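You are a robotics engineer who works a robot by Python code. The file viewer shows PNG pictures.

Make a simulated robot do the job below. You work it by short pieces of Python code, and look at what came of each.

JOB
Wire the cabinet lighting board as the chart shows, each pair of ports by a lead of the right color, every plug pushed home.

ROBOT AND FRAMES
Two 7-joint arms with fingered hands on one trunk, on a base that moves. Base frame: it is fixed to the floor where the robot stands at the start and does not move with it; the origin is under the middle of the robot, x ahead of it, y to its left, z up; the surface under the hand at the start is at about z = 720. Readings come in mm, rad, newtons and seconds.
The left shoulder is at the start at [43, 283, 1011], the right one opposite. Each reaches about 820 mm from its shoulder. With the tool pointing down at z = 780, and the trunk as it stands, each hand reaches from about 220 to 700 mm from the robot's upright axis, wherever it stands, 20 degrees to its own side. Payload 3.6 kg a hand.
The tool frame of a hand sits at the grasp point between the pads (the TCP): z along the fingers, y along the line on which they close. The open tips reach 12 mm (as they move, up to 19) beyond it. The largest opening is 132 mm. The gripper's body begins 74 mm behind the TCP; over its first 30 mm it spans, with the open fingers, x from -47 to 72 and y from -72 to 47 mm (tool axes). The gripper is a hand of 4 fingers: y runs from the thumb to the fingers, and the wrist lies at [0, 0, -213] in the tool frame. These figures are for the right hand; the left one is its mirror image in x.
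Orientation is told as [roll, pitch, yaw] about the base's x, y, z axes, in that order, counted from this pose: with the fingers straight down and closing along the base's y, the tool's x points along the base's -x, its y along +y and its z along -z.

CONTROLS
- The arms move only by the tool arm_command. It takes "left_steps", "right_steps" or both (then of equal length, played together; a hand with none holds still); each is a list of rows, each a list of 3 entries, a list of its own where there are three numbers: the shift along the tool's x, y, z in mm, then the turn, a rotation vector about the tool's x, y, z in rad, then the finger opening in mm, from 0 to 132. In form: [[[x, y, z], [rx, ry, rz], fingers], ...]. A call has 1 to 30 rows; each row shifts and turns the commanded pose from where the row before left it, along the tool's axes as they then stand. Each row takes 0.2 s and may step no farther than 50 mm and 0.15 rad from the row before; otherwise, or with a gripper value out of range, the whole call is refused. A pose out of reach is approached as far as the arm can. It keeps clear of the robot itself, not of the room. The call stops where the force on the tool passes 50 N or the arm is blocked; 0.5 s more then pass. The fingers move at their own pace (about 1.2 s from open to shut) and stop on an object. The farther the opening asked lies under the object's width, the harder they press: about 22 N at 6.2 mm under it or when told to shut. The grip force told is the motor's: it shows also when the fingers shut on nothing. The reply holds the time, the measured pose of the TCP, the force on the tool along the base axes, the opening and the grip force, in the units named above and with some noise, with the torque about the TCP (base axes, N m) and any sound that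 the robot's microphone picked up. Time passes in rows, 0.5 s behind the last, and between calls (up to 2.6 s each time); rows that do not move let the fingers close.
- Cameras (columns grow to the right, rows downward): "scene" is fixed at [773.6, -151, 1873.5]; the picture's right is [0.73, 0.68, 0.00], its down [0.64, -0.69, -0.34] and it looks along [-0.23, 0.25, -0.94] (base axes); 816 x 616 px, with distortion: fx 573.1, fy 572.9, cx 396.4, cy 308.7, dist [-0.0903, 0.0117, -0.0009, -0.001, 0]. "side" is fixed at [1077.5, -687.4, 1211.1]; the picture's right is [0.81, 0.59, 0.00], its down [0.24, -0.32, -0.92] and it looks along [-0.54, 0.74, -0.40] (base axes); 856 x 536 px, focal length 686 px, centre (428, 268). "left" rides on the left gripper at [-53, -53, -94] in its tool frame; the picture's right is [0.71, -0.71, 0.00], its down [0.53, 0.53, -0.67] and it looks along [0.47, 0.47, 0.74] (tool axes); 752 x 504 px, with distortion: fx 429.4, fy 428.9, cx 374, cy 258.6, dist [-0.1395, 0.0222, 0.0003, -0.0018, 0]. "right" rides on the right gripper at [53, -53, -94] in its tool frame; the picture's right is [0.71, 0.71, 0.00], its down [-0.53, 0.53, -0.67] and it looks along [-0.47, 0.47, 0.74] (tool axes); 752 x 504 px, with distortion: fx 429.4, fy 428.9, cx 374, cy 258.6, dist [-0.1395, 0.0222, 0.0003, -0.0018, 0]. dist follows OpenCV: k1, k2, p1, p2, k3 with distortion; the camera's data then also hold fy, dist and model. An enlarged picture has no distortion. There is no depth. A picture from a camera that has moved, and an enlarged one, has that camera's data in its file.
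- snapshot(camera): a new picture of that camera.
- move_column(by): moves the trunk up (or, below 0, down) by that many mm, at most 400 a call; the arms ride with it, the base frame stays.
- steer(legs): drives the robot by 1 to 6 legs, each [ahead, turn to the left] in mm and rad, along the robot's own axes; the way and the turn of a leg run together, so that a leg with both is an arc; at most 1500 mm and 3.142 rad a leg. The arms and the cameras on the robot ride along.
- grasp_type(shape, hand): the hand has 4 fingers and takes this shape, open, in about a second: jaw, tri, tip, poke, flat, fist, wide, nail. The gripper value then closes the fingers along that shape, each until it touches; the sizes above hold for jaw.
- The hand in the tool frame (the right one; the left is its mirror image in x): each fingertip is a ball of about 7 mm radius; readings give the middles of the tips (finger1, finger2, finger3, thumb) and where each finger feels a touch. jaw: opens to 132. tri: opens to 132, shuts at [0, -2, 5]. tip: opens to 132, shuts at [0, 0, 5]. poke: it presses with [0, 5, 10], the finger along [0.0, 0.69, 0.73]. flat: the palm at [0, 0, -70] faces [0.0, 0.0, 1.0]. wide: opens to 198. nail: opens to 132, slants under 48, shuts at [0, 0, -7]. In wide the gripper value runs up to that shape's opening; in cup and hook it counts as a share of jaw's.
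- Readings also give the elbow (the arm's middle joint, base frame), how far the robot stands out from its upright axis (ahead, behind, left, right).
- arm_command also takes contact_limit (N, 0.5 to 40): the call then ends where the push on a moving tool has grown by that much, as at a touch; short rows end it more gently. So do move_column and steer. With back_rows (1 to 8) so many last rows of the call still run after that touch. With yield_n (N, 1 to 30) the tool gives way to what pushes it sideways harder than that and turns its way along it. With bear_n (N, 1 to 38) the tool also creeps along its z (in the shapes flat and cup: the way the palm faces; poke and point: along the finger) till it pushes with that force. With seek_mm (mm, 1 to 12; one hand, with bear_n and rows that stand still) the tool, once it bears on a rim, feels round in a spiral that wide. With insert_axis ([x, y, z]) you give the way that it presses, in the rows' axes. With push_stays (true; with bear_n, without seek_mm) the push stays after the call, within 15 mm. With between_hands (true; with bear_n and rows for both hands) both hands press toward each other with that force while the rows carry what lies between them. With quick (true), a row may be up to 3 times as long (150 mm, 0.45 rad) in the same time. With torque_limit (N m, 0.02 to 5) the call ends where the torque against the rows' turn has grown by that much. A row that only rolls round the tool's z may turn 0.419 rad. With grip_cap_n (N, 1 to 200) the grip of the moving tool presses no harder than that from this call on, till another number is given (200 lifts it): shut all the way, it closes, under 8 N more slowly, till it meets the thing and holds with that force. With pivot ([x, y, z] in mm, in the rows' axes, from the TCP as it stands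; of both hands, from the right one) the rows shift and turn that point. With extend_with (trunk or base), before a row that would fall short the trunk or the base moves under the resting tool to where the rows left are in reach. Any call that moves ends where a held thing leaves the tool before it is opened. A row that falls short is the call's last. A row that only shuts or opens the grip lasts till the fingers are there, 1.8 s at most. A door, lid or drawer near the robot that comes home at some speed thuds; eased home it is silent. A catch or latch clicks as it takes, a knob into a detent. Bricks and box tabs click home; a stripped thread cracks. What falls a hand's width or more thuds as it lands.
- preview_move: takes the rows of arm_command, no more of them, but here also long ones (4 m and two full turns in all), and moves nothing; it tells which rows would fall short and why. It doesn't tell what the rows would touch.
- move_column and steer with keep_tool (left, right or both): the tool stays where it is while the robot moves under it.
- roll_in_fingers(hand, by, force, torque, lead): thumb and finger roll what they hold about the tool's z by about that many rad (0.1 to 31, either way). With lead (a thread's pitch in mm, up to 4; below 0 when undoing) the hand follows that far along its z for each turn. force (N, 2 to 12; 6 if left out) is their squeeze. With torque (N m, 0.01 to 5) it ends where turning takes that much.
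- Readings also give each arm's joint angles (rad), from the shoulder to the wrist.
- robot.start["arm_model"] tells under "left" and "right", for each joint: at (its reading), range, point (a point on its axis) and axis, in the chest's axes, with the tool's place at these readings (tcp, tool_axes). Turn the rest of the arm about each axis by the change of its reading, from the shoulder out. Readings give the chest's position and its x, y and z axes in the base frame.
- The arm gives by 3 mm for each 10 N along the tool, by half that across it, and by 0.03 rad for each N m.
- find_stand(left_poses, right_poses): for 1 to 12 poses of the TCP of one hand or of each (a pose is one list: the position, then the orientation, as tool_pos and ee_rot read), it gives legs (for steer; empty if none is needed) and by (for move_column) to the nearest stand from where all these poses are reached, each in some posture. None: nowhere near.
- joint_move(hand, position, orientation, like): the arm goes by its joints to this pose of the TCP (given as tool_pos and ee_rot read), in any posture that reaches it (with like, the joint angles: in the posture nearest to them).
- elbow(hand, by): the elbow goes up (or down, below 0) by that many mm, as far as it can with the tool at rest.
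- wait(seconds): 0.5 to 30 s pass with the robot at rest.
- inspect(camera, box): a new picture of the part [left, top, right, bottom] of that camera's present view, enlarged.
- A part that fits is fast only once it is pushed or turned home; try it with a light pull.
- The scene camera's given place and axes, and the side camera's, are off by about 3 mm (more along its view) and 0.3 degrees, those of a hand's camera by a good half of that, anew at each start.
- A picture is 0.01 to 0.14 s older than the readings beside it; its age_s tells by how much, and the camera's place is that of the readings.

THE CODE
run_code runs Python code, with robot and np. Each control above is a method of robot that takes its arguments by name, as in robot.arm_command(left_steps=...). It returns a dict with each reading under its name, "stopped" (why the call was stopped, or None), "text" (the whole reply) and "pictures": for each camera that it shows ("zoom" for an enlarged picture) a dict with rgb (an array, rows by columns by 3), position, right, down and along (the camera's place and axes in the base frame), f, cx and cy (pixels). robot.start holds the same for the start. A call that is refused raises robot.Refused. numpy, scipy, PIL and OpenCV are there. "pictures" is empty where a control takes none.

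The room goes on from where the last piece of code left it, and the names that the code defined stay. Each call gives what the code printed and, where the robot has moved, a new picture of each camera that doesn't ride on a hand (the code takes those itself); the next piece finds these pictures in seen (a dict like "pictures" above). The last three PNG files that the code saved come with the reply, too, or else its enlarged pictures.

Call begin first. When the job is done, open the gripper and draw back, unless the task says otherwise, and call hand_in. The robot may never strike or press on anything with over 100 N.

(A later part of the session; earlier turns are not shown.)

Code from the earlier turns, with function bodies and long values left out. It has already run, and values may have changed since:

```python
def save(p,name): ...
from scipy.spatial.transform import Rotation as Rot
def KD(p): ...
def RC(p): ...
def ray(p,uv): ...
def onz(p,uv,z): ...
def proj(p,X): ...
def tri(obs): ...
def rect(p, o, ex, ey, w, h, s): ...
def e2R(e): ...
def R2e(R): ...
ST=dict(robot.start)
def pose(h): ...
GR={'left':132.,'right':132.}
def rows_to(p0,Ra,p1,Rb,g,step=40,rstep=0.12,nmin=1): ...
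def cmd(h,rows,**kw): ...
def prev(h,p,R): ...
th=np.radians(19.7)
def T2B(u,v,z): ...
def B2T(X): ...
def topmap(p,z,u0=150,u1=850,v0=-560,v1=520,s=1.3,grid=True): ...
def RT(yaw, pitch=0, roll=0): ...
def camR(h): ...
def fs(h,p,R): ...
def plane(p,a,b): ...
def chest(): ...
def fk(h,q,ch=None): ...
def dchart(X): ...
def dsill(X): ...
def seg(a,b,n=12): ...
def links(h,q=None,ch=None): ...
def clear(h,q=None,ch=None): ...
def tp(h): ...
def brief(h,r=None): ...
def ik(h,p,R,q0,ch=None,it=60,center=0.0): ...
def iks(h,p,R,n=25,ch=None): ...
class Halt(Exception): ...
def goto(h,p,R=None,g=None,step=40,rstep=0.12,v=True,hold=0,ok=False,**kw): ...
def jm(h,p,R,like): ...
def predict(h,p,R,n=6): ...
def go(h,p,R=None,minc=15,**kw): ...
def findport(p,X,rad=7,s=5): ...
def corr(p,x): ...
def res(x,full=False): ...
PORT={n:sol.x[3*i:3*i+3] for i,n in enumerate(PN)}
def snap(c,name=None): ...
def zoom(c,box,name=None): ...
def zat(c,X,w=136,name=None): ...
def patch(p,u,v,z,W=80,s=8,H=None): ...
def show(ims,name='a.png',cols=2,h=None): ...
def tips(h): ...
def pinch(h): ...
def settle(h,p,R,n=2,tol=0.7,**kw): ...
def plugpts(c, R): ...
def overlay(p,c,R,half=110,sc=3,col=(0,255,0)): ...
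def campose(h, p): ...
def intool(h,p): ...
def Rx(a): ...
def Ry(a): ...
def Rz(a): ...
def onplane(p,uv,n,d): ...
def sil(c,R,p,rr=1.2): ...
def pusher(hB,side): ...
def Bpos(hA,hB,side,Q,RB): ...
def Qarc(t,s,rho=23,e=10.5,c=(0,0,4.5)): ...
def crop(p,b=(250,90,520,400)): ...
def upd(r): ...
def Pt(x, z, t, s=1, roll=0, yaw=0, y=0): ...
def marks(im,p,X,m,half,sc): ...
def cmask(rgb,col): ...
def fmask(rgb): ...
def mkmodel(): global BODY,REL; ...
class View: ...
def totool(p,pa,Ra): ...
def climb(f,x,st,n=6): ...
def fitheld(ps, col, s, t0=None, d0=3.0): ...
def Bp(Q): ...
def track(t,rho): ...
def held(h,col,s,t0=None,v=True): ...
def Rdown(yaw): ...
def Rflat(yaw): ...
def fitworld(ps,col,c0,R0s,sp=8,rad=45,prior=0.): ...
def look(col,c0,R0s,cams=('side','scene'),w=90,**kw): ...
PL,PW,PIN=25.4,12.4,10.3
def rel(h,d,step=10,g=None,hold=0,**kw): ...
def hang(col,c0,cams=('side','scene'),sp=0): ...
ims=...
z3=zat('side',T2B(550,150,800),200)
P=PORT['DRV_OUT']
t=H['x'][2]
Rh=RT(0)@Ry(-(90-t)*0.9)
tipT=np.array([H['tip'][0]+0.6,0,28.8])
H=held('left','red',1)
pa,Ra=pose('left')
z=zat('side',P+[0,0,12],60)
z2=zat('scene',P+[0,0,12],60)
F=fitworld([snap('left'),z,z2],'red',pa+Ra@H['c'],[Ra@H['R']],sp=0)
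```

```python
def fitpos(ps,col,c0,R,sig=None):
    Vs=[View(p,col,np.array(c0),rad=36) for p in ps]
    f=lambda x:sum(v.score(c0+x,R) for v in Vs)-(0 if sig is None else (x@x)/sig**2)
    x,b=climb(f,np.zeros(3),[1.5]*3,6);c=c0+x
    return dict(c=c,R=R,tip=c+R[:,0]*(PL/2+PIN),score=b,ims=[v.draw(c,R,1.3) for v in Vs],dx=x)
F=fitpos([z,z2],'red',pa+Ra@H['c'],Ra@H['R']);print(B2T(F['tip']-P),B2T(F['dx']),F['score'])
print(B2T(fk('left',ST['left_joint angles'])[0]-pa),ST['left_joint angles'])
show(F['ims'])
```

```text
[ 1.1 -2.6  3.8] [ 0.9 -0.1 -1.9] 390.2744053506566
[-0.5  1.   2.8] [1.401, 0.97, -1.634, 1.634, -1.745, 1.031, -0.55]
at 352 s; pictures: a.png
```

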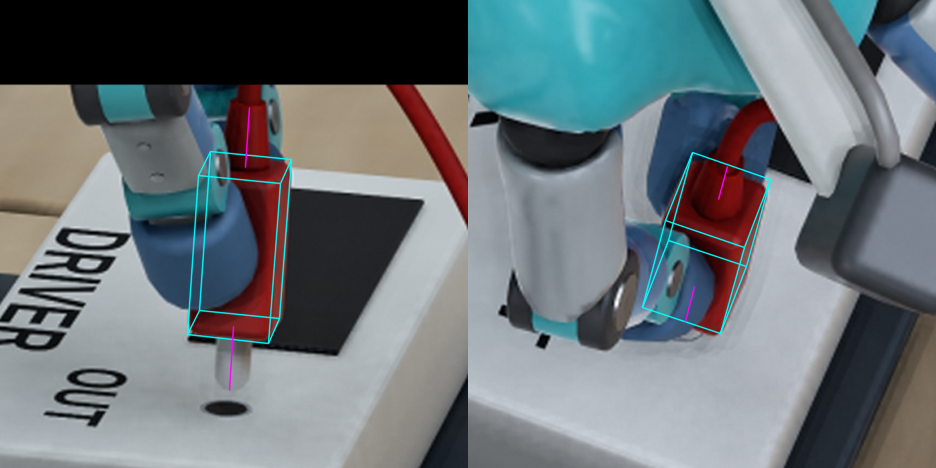

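```python
def meas(h,col,P,Rp,c0,cams=('side','scene')):
    ps=[zat(c,P+[0,0,18],70) if c in('side','scene') else snap(c) for c in cams]
    F=fitpos(ps,col,c0,Rp); F['ps']=ps; print('tip err',B2T(F['tip']-P),int(F['score']),'tcp',tp(h)); return F
for it in range(4):
    e=(F['tip']-P)*[1,1,0]
    if np.linalg.norm(e)<0.5: break
    rel('left',-e,hold=3); F=meas('left','red',P,F['R'],F['c']-e)
r=rel('left',[0,0,-8],step=0.8,contact_limit=2.5); print(r['text'][-300:]); brief('left')
F=meas('left','red',P,F['R'],F['c']-[0,0,5]); H=held('left','red',1)
show(F['ps']+H['ims'],cols=3,h=450)
```

```text
tip err [0.2 1.3 3.7] 389 tcp [559.2 247.1 797.7]
tip err [-0.5 -0.6  3.7] 386 tcp [558.3 245.6 794.4]
tip err [-0.2  0.7  3.6] 392 tcp [559.7 247.2 795.4]
tip err [-0.   0.3  3.3] 393 tcp [559.1 245.4 794.7]
STOP stopped in row 10 (left hand): the force on the tool changed by as much as was asked; the 
32.0, 606.0]
chest position: [45.8, 1.6, 1115.0]
chest axes: [[0.9403, 0.3378, -0.0422], [-0.3381, 0.9411, 0.0], [0.0397, 0.0143, 0.9991]]
stopped in row 10 (left hand): the force on the tool changed by as much as was asked; the commanded pose now lies on the row's line, as far along as the tool got
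l [558.5 245.4 789.6] rpy [ -0.3 -10.8  -0.2] F [-0.4  0.8  0.3] op 4.7 gf 14.9 clr 293 156 q [ 1.4  1.  -1.6  1.6 -1.8  1.  -0.5] STOP stopped in row 10 (left hand): the force on the tool changed by as much as was asked; the commanded pose now lies on the row's line, as far along as the tool got 
tip err [-0.3 -0.9 -1.4] 385 tcp [558.5 245.4 789.6]
held [-0.8  3.5 78.4  0.2 -1.  -1.3] tip [ 1.1  0.1 26.9] 237 op 4.7 [-0.7  6.3  5.6 -0.8 -8.5  3.9]
at 359 s; pictures: scene, side, a.png
```

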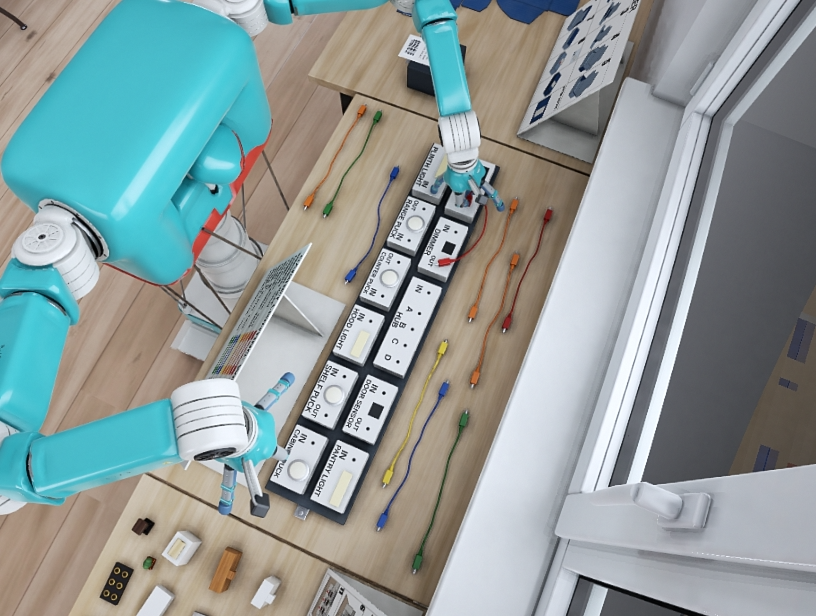

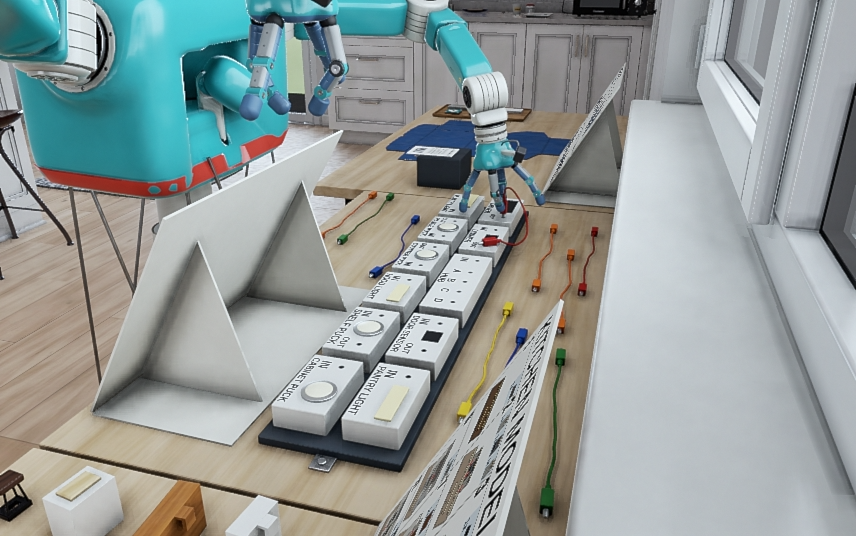

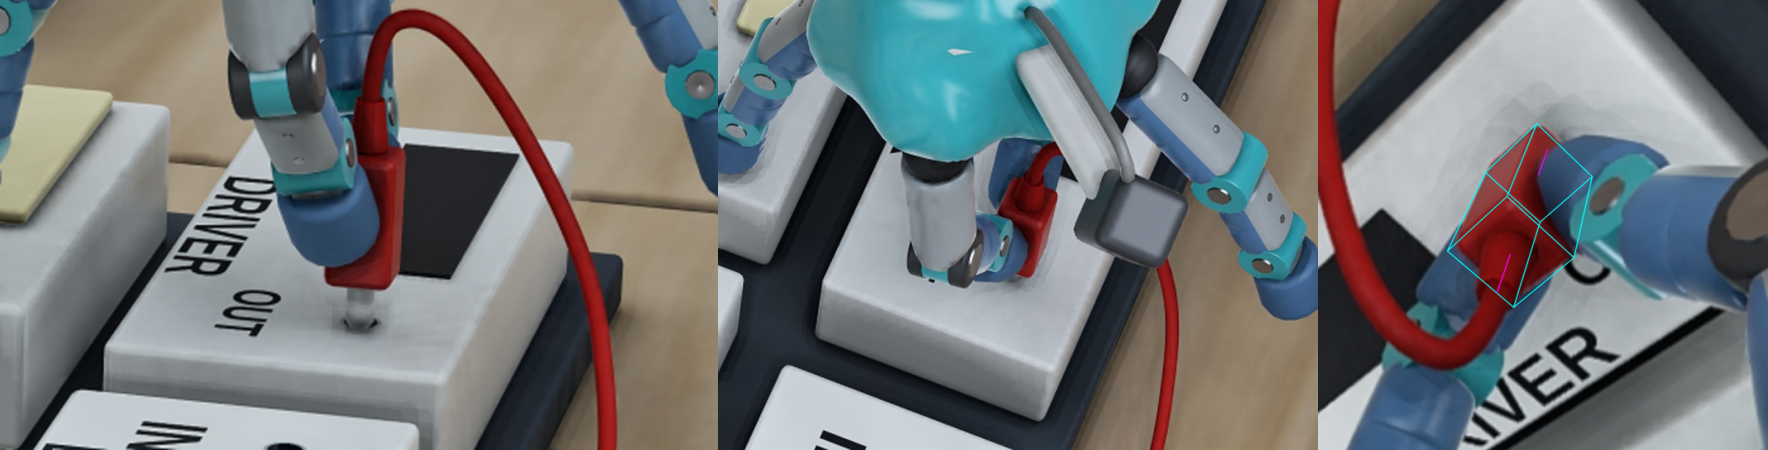

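```python
rel('left',T2B(0.2,0.7,0),hold=2)
for i in range(8):
    r=rel('left',[0,0,-1.5],step=0.5,hold=3)
    print(i,tp('left'),B2T(ST['left_contact_force']),ST['left_opening'],[l for l in r['text'].split('\n') if 'sound' in l or 'click' in l])
    if ST['left_contact_force'][2]>7: break
F=meas('left','red',P,F['R'],F['c']-[0,0,3]); H=held('left','red',1)
show(F['ps']+H['ims'],cols=3,h=450)
```

```text
0 [559.2 246.3 788.8] [-0.1  1.3  1.3] 4.7 []
1 [559.3 246.9 787.9] [-0.3  0.9  3.1] 4.8 []
2 [558.8 247.9 786.8] [-0.4  1.8  4.2] 4.8 []
3 [558.9 247.5 786.9] [-1.6  3.1  5.6] 4.9 []
4 [558.4 248.1 785.5] [-1.9  2.6  7.8] 4.9 []
tip err [-0.2  0.1 -5. ] 366 tcp [558.4 248.1 785.5]
held [-1.4  3.3 78.6  0.1 -2.4 -1.1] tip [ 1.1  0.  26.3] 238 op 4.9 [ 0.   7.5  3.6 -0.8 -8.5  3.9]
at 366 s; pictures: scene, side, a.png
```

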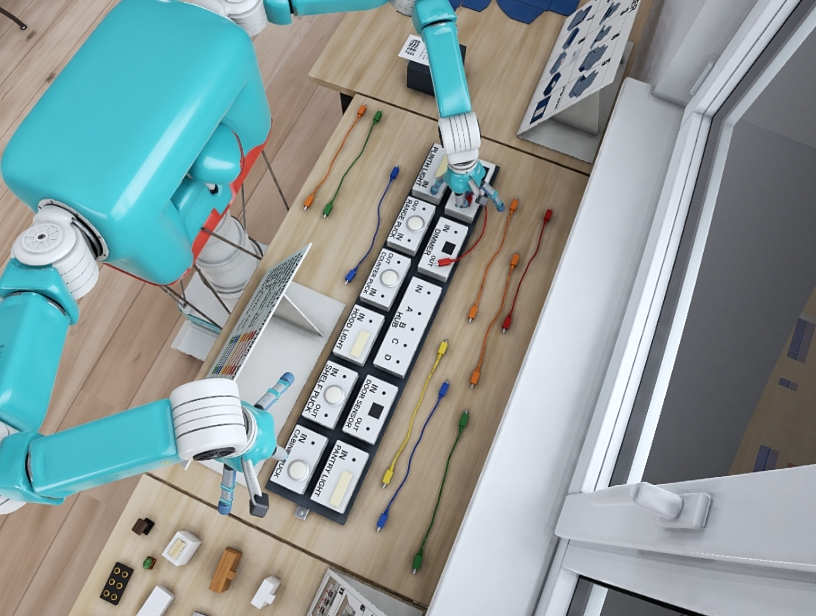

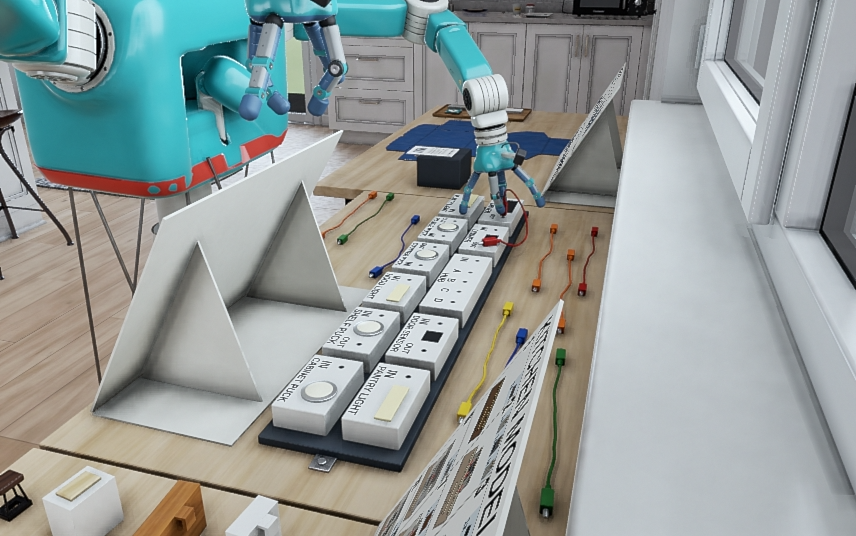

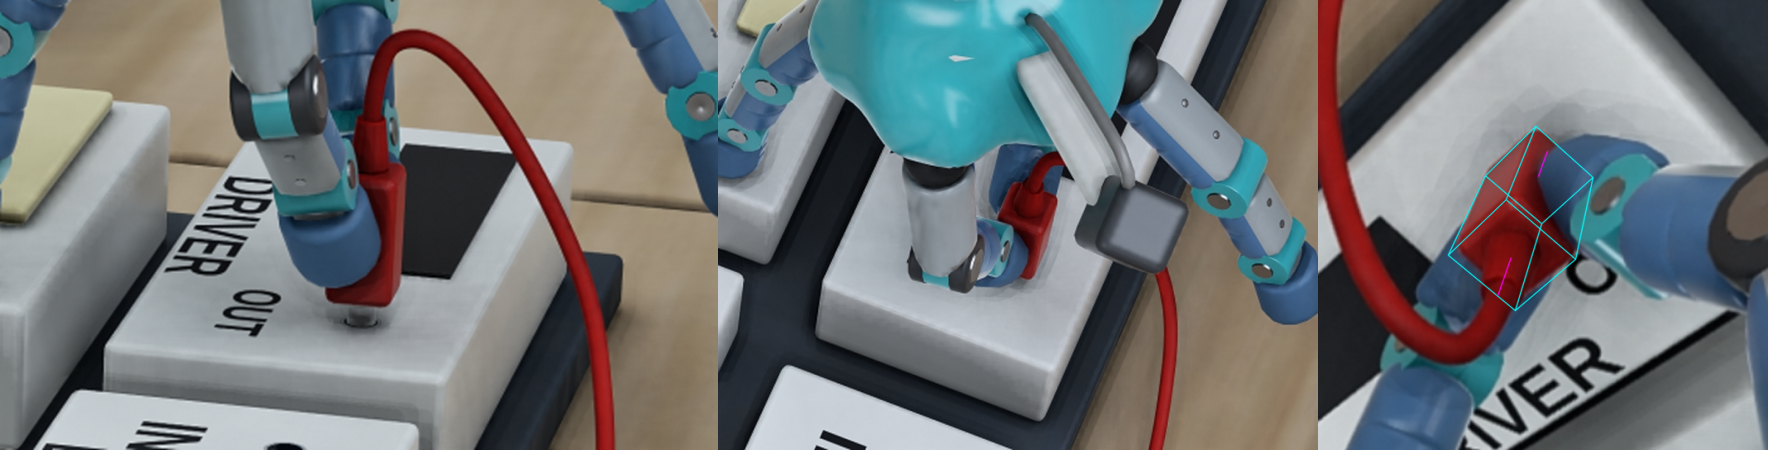

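```python
cmd('left',[[[0,0,0],[0,0,0],0]]*2,grip_cap_n=200)
for i in range(8):
    Fl=np.array(ST['left_contact_force'])*[1,1,0]
    r=rel('left',np.array([0,0,-1.5])+0.1*Fl,step=0.5,hold=3)
    print(i,tp('left'),B2T(ST['left_contact_force']),ST['left_opening'],[l for l in r['text'].split('\n') if 'sound' in l or 'click' in l],tips('left')[2])
    if ST['left_contact_force'][2]>16: break
F=meas('left','red',P,F['R'],F['c']-[0,0,3]); H=held('left','red',1)
show(F['ps']+H['ims'],cols=3,h=450)
```

```text
0 [558.2 248.1 785. ] [-0.6  2.5 10.5] 5.2 [] [76.2  0.3  3.1]
1 [558.3 247.3 785.2] [-0.3  3.7 13.1] 5.2 [] [76.2  0.3  3.1]
2 [558.6 247.3 784.9] [-1.7  2.6 14.9] 5.2 [] [76.2  0.3  3.1]
3 [558.5 247.4 784.7] [-1.2  2.9 17.7] 5.2 [] [76.2  0.3  3.1]
tip err [-0.1  1.  -6.4] 364 tcp [558.5 247.4 784.7]
held [-1.8  3.3 78.2  0.  -2.7 -1. ] tip [ 1.1 -0.  25.9] 238 op 5.2 [ 0.   7.5  3.6  0.1 -6.9  4.4]
at 373 s; pictures: scene, side, a.png
```

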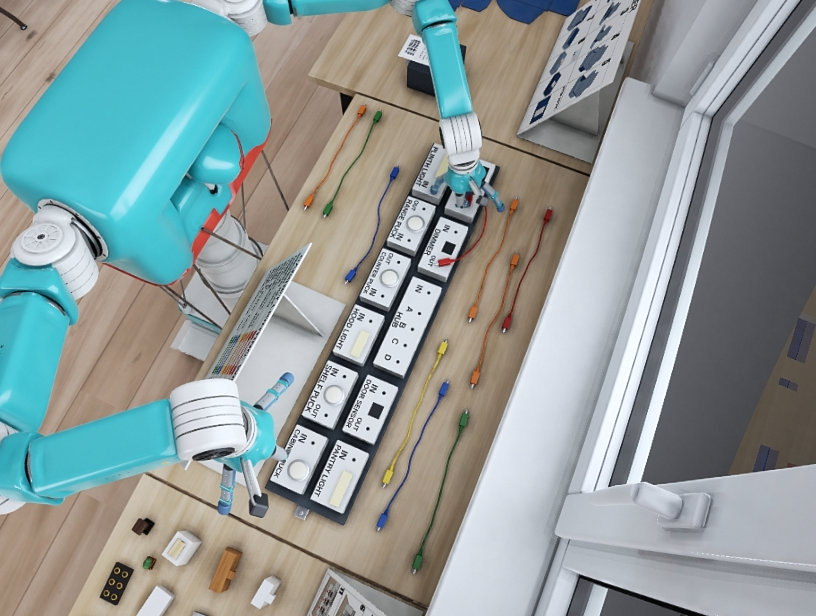

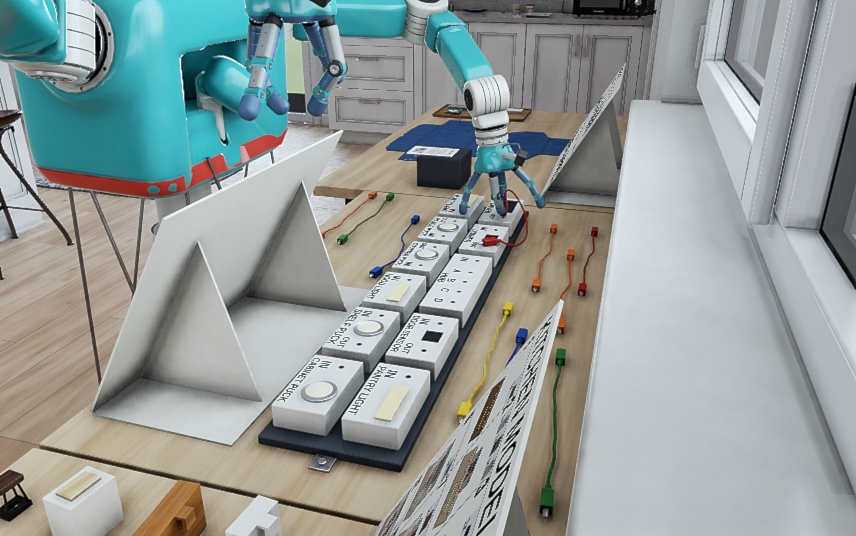

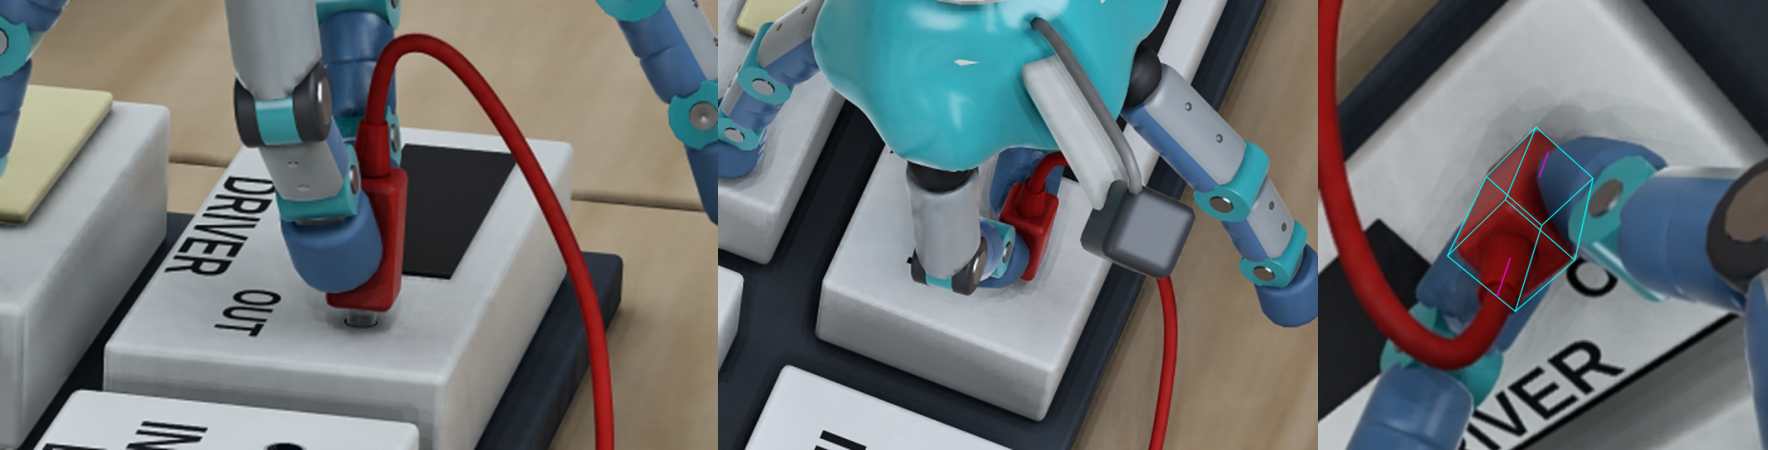

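```python
for i in range(6):
    r=rel('left',np.array([0,0,2.]),step=1,hold=3)
    print(i,tp('left'),B2T(ST['left_contact_force']),ST['left_torque'])
    if ST['left_contact_force'][2]<1: break
F=meas('left','red',P,F['R'],F['c']+[0,0,2]); H=held('left','red',1)
show(F['ps']+H['ims'],cols=3,h=450)
```

```text
0 [558.5 247.4 784.7] [-1.7  1.6 15.1] [-0.11, 0.48, 0.08]
1 [558.4 247.4 784.9] [0.4 1.6 9.1] [-0.08, 0.35, 0.05]
2 [558.2 247.4 785. ] [0.7 1.3 8. ] [-0.07, 0.31, 0.06]
3 [558.4 246.5 784. ] [1.3 0.9 5. ] [-0.07, 0.28, 0.07]
4 [558.5 246.6 784.2] [0.1 0.1 1.4] [-0.04, 0.09, 0.02]
5 [558.9 248.3 785.4] [ 0.5  0.4 -5.1] [0.04, 0.02, 0.0]
tip err [-0.5  1.9 -5.8] 378 tcp [558.9 248.3 785.4]
held [-0.6  3.6 78.8 -0.1 -1.6 -0.9] tip [ 0.9 -0.2 27.2] 235 op 4.9 [ 0.   7.5  3.6  0.4 -7.7  4. ]
at 379 s; pictures: scene, side, a.png
```

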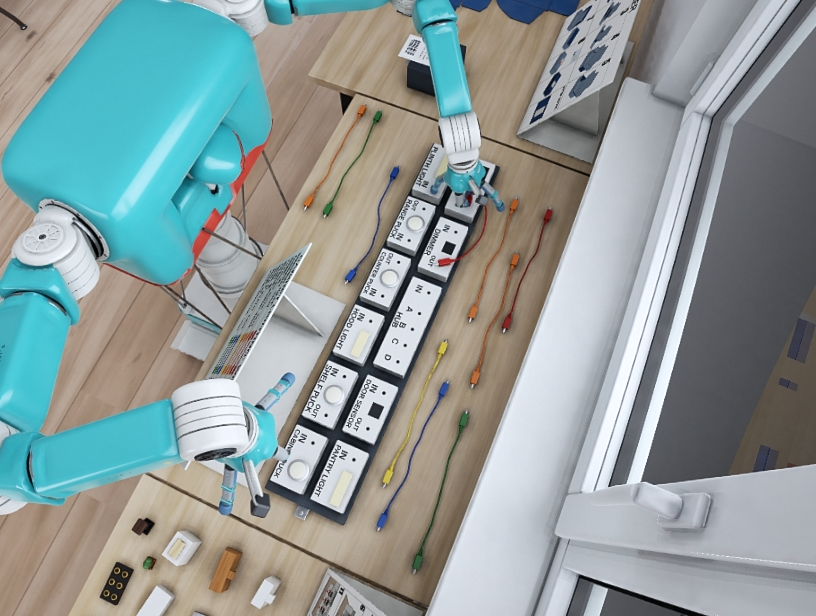

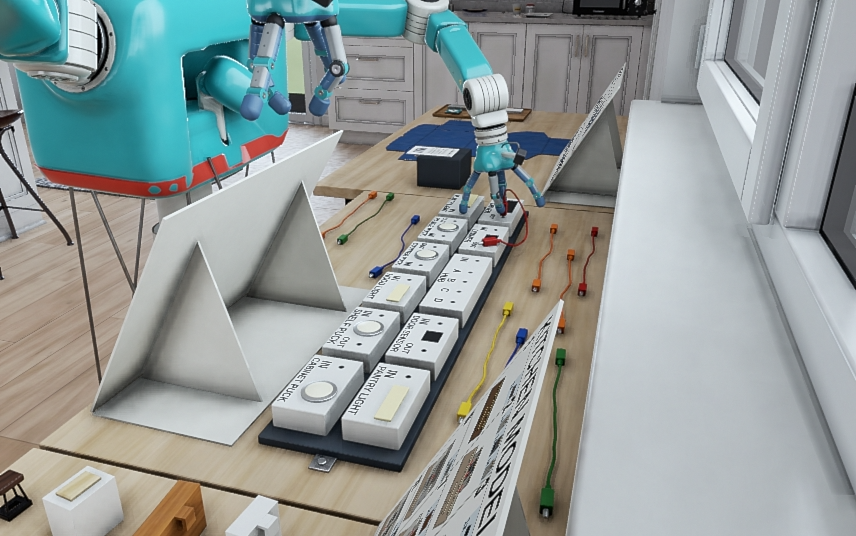

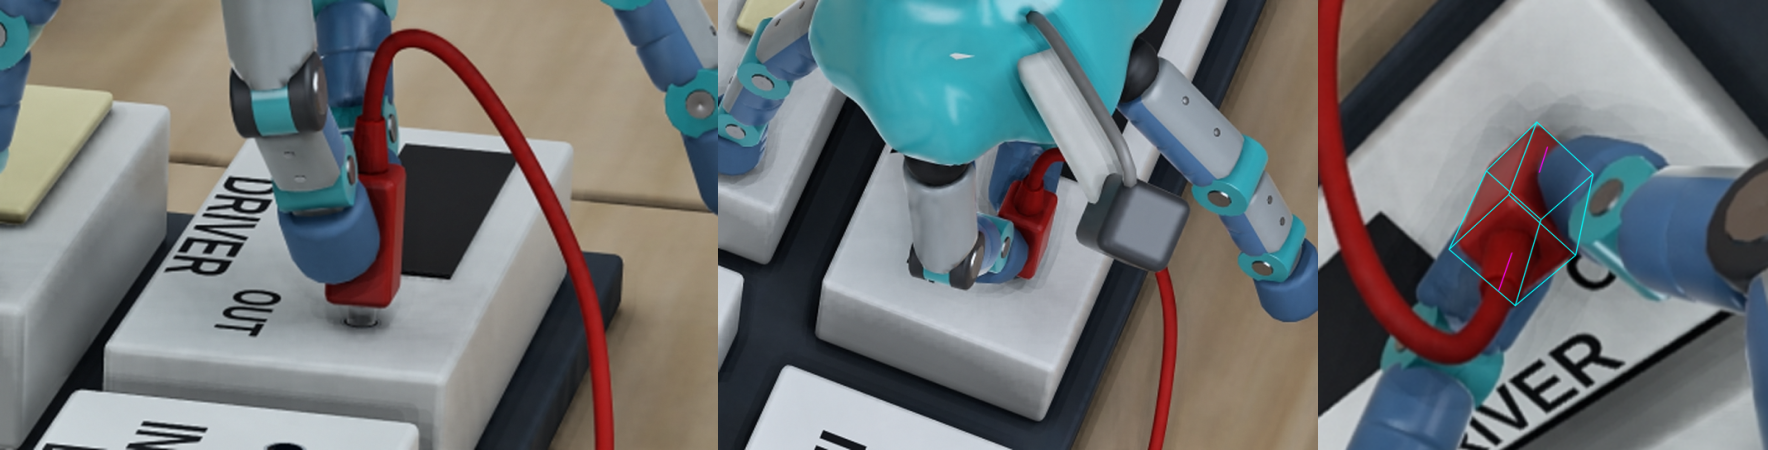

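```python
rel('left',[0,0,-2],hold=1); print(ST['left_contact_force'])
cmd('left',[[[0,0,0],[0,0,0],26]]*3)
goto('left',P+[0,0,29],RT(0),step=2,rstep=0.04,hold=2)
F=meas('left','red',P,Rdown(0),P+[0,0,17]); ims=F['ps']
cmd('left',[[[0,0,0],[0,0,0],0]]*3,grip_cap_n=200); brief('left'); print(tips('left').ravel())
for i in range(10):
    Fl=np.array(ST['left_contact_force'])*[1,1,0]
    r=rel('left',np.array([0,0,-1.8])+0.1*Fl,step=0.6,hold=3)
    print(i,tp('left'),B2T(ST['left_contact_force']),ST['left_torque'],ST['left_opening'],[l for l in r['text'].split('\n') if 'sound' in l or 'click' in l])
    if ST['left_contact_force'][2]>18: break
F=meas('left','red',P,F['R'],F['c']-[0,0,3])
show(ims+F['ps'],cols=2,h=450)
```

```text
[-0.8, 1.4, 1.5]
l [563.8 243.2 792.6] rpy [-0.4  0.2  0.1] F [ 0.4 -0.3  0. ] op 25.5 gf 0.0 clr 312 131 q [ 1.4  0.9 -1.6  1.4 -1.5  1.2 -0.8]  
tip err [-0.2  2.9 -6.5] 13 tcp [563.8 243.2 792.6]
l [563.  244.5 791.1] rpy [-0.2  0.1  0.1] F [-0.2 -0.2  0.2] op 8.7 gf 22.4 clr 312 131 q [ 1.4  0.9 -1.6  1.4 -1.5  1.2 -0.8]  
[-75.2  -0.3   4.3  -0.3  12.    5.5  77.3  -0.2   3.   -0.5  -7.6   3.8]
0 [563.1 244.3 790.7] [0.8 1.3 0.1] [0.02, 0.0, -0.04] 8.8 []
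1 [563.5 244.5 790.4] [0.9 1.5 2.5] [0.05, 0.01, 0.02] 8.8 []
2 [563.1 244.5 790.1] [0.5 2.2 4.3] [0.05, 0.05, 0.0] 8.8 []
3 [562.8 244.  788.9] [0.4 1.4 7.3] [0.06, 0.02, 0.0] 8.9 []
4 [565.3 243.6 788.4] [-0.7  1.9  8.6] [0.07, 0.03, 0.0] 9.1 []
5 [563.  244.9 787.6] [-0.8  1.3  9.8] [0.02, 0.03, -0.01] 9.3 []
6 [563.6 244.  785. ] [-1.   0.2  7.6] [0.03, 0.06, 0.01] 9.4 []
7 [564.1 244.3 784.4] [-1.5 -0.2  9.4] [0.05, 0.03, 0.02] 9.4 []
8 [564.  244.3 784. ] [-0.9  1.1 11.9] [0.03, 0.0, -0.03] 10.0 []
9 [564.  243.1 783.3] [-2.9  1.4 13. ] [-0.02, 0.04, -0.02] 10.1 []
tip err [ -1.6  19.7 -16.8] -67 tcp [564.  243.1 783.3]
at 401 s; pictures: scene, side, a.png
```

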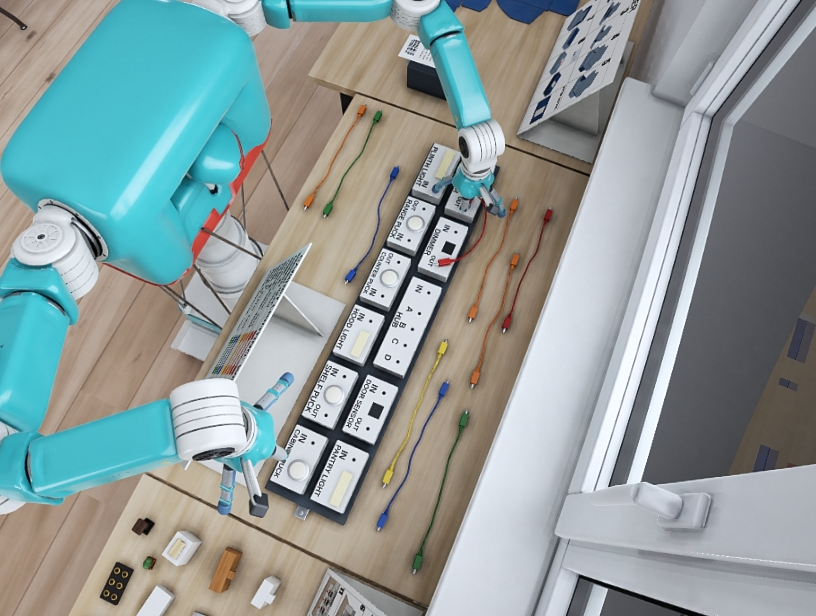

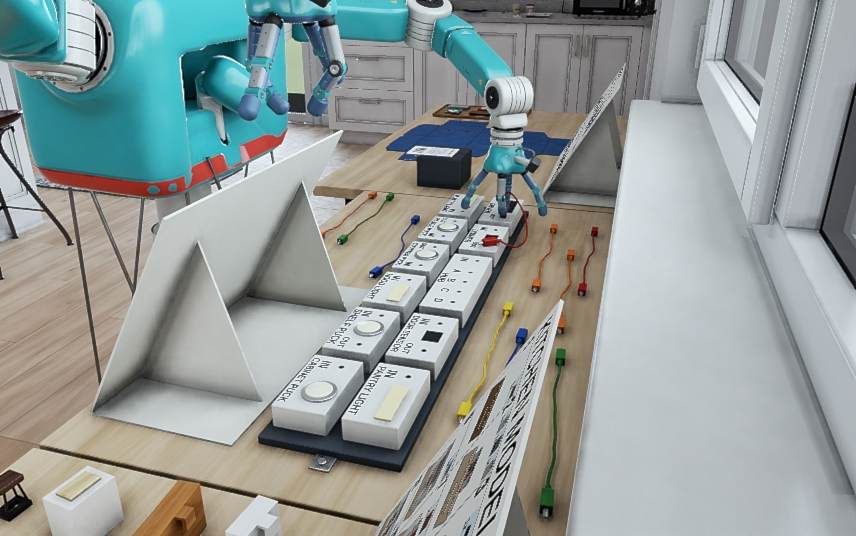

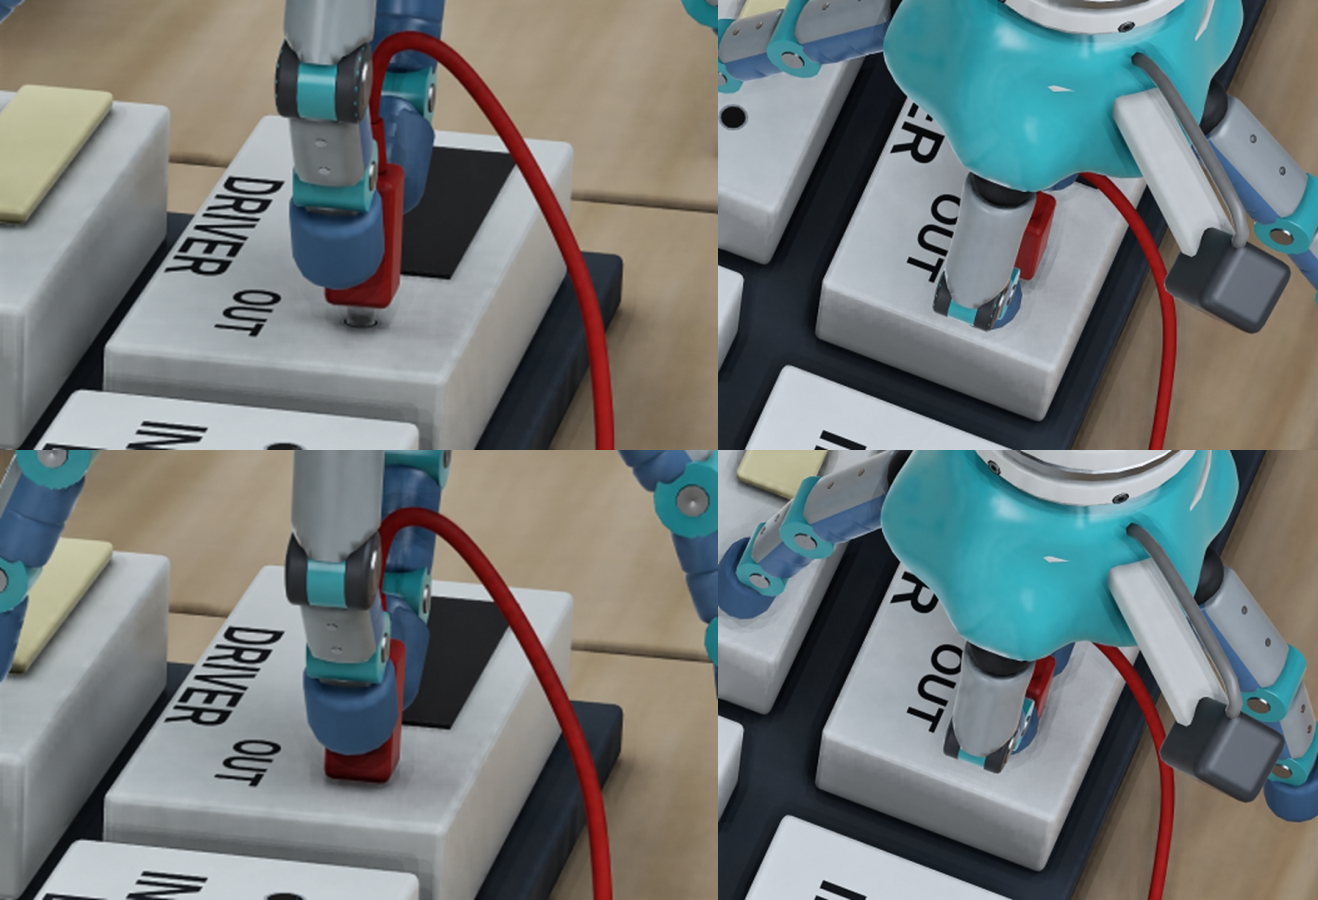

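```python
for i in range(3):
    r=rel('left',np.array([0,0,-1.5]),step=0.6,hold=3); print(tp('left'),B2T(ST['left_contact_force']))
    if ST['left_contact_force'][2]>17: break
print(r['text'][-200:])
rel('left',[0,0,6],step=2,hold=1); print(ST['left_contact_force'])
cmd('left',[[[0,0,0],[0,0,0],40]]*3)
rel('left',[0,0,90],step=12)
go('left',T2B(480,300,920),RT(0))
F=hang('red',P+[0,0,13]); print('depth',P[2]-F['tip'][2])
z2=zat('scene',T2B(560,170,770),200); z3=zat('side',T2B(560,170,790),200)
show(F['ims']+[z2,z3],cols=2,h=500)
```

```text
[563.9 243.2 782.9] [-2.4  1.8 17.7]
 heading: [40.4, -2.6, 0.348]
stands out: [612.0, 261.0, 505.0, 606.0]
chest position: [45.5, -0.6, 1114.8]
chest axes: [[0.9403, 0.3379, -0.0406], [-0.3382, 0.9411, 0.0004], [0.0384, 0.0134, 0.9992]]
[-1.4, -0.3, 6.7]
l [479.6 300.9 920.7] rpy [-0.1 -0.1  0. ] F [-0.2 -0.2  0.9] op 41.1 gf 0.1 clr 322 225 q [ 1.5  1.3 -1.5  1.9 -1.4  1.4 -0.7]  
plug c [563.5 245.7 775.6] tip [563.3 245.7 752.6] axis [  -1.    0. -100.] 703
depth 10.180772843465775
at 409 s; pictures: scene, side, a.png
```

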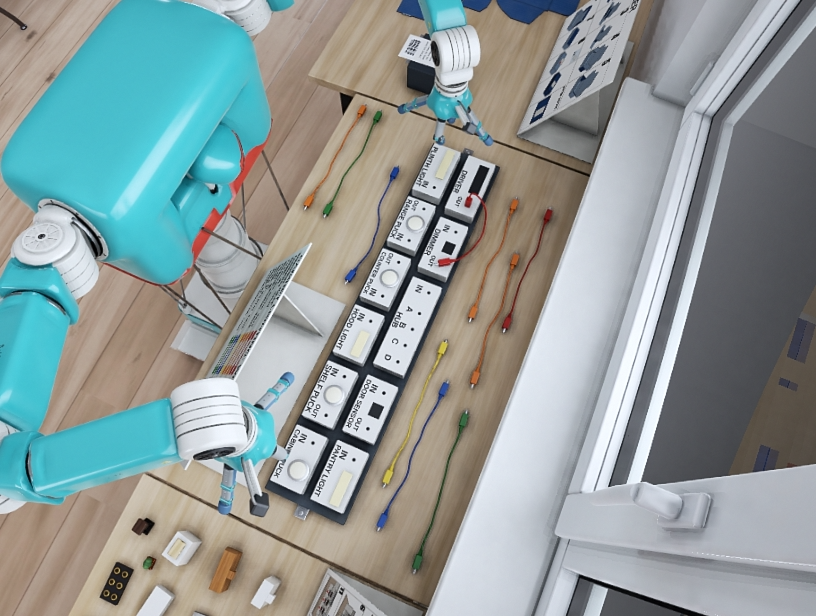

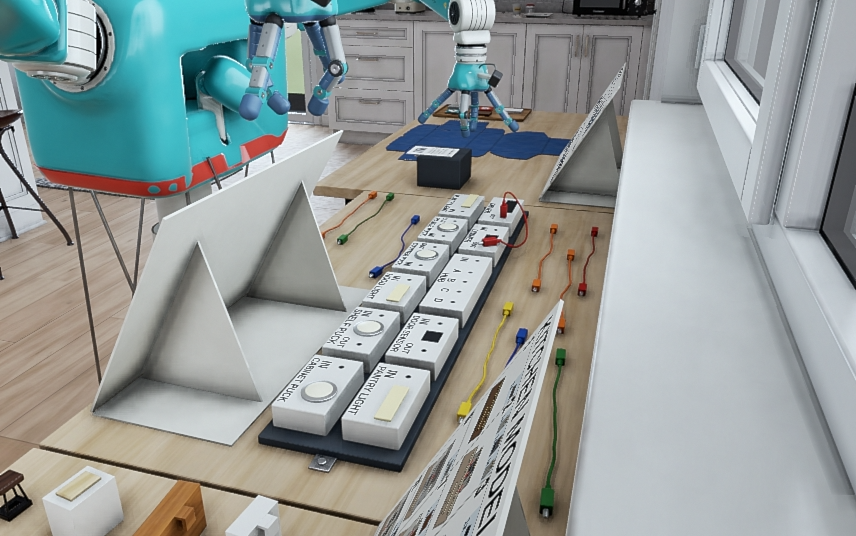

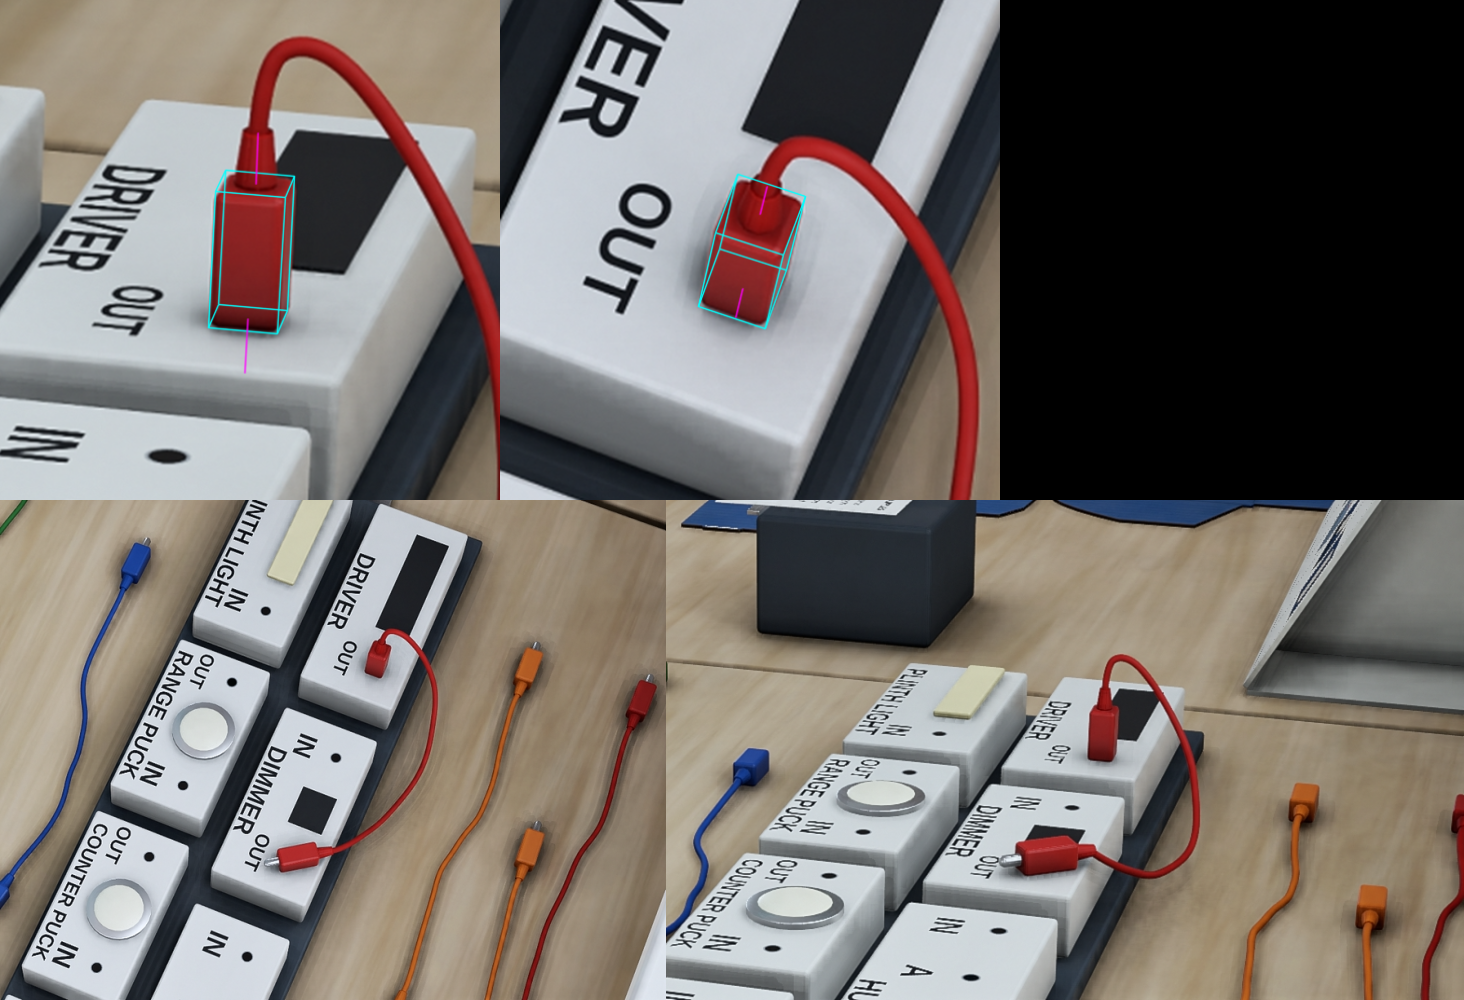

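```python
ZT,ZM=720.0,762.8
def fitflat(ps,col,c0,yaws,zs,sp=6,rad=45):
    c0=np.array([c0[0],c0[1],zs+PW/2]);Vs=[View(p,col,c0,rad=rad) for p in ps]
    g=lambda x:(c0+T2B(x[0],x[1],0),Rflat(x[2]))
    f=lambda x:sum(v.score(*g(x)) for v in Vs)
    k=[-2,-1,0,1,2] if sp else [0]
    cs=sorted([np.array([a*sp,b*sp,y],float) for a in k for b in k for y in yaws],key=lambda x:-f(x))[:3]
    x,b=max([climb(f,x0,[2,2,8],6) for x0 in cs],key=lambda a:a[1]);c,R=g(x)
    print('flat',B2T(c),'yaw %.1f'%x[2],int(b))
    return dict(c=c,R=R,yaw=x[2],score=b,ims=[v.draw(c,R,1.0) for v in Vs],zs=zs)
SG={'left':1,'right':-1}
def wrap(a,lo): return (a-lo)%360+lo
YLO={'left':-150,'right':-215}
def pickyaw(h,yaw,s): # hand yaw that puts the pin along s*x
    return wrap(yaw-180 if s>0 else yaw,YLO[h])
def gyaw(h):
    R=Rot.from_euler('z',-th).as_matrix()@pose(h)[1]; return wrap(np.degrees(np.arctan2(-R[1,0],-R[0,0])),YLO[h])
def turnto(h,p,yaw,tilt=None,step=30,**kw):
    # move with a yaw change that respects the wrist's range
    y0=gyaw(h);p0=pose(h)[0];n=int(max(1,np.ceil(abs(yaw-y0)/100)))
    for i in range(1,n+1):
        R=RT(y0+(yaw-y0)*i/n)
        if i==n and tilt is not None: R=R@tilt
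        go(h,p0+(p-p0)*i/n,R,step=step,v=False,**kw)
def pick(h,col,L,d=5.,s=None,cap=7,tilt=None,op=26,hover=55):
    s=s or SG[h];T=np.eye(3) if tilt is None else tilt
    y=pickyaw(h,L['yaw'],s);R=RT(y)@T
    tgt=lambda L:L['c']-L['R'][:,0]*d+[0,0,0.8]-R@np.array([0,0,4.7])
    GR[h]=op
    turnto(h,tgt(L)+[0,0,hover],y,tilt)
    go(h,tgt(L)+[0,0,20],R,step=10,hold=2,v=False,minc=5)
    L2=fitflat([snap(h)],col,L['c'],[L['yaw']],L['zs'],sp=2.5)
    if L2['score']<120 or np.linalg.norm(L2['c']-L['c'])>8: show(L2['ims']); raise Halt('plug not where expected')
    y=y+wrap(L2['yaw']-L['yaw'],-180);R=RT(y)@T
    goto(h,tgt(L2)+[0,0,9],R,step=5,hold=1,v=False)
    L3=fitflat([snap(h)],col,L2['c'],[L2['yaw']],L['zs'],sp=0)
    e=(tgt(L3)-pose(h)[0])*[1,1,0]
    rel(h,e+[0,0,-3],step=3)
    r=rel(h,[0,0,-11],step=1.2,contact_limit=2.5);print('touch at',tp(h)[2]-L['zs'])
    rel(h,[0,0,0.7])
    cmd(h,[[[0,0,0],[0,0,0],0]]*3,grip_cap_n=cap)
    rel(h,[0,0,25],step=6,hold=1)
    H=held(h,col,s,0); H['ims']=L3['ims']+H['ims']; return H
c0=T2B(566,92,769)
L=fitflat([zat('scene',c0,90),zat('side',c0,90)],'red',c0,range(0,360,30),ZM)
H=pick('left','red',L)
show(L['ims']+H['ims'],cols=4)
```

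```text
flat [568.  94. 769.] yaw 215.2 854
flat [567.1  94.3 769. ] yaw 215.4 397
flat [567.2  93.5 769. ] yaw 214.9 438
STOP stopped in row 9 (left hand): the force on the tool changed by as much as was asked; the c
touch at 11.900000000000091
held [ 4.9 -0.3 -1.6  0.8 -4.5 -0.8] tip [27.8  0.4  3.5] 328 op 10.0 [  0.4  11.7   4.6   0.  -11.3   4.8]
at 420 s; pictures: scene, side, a.png
```

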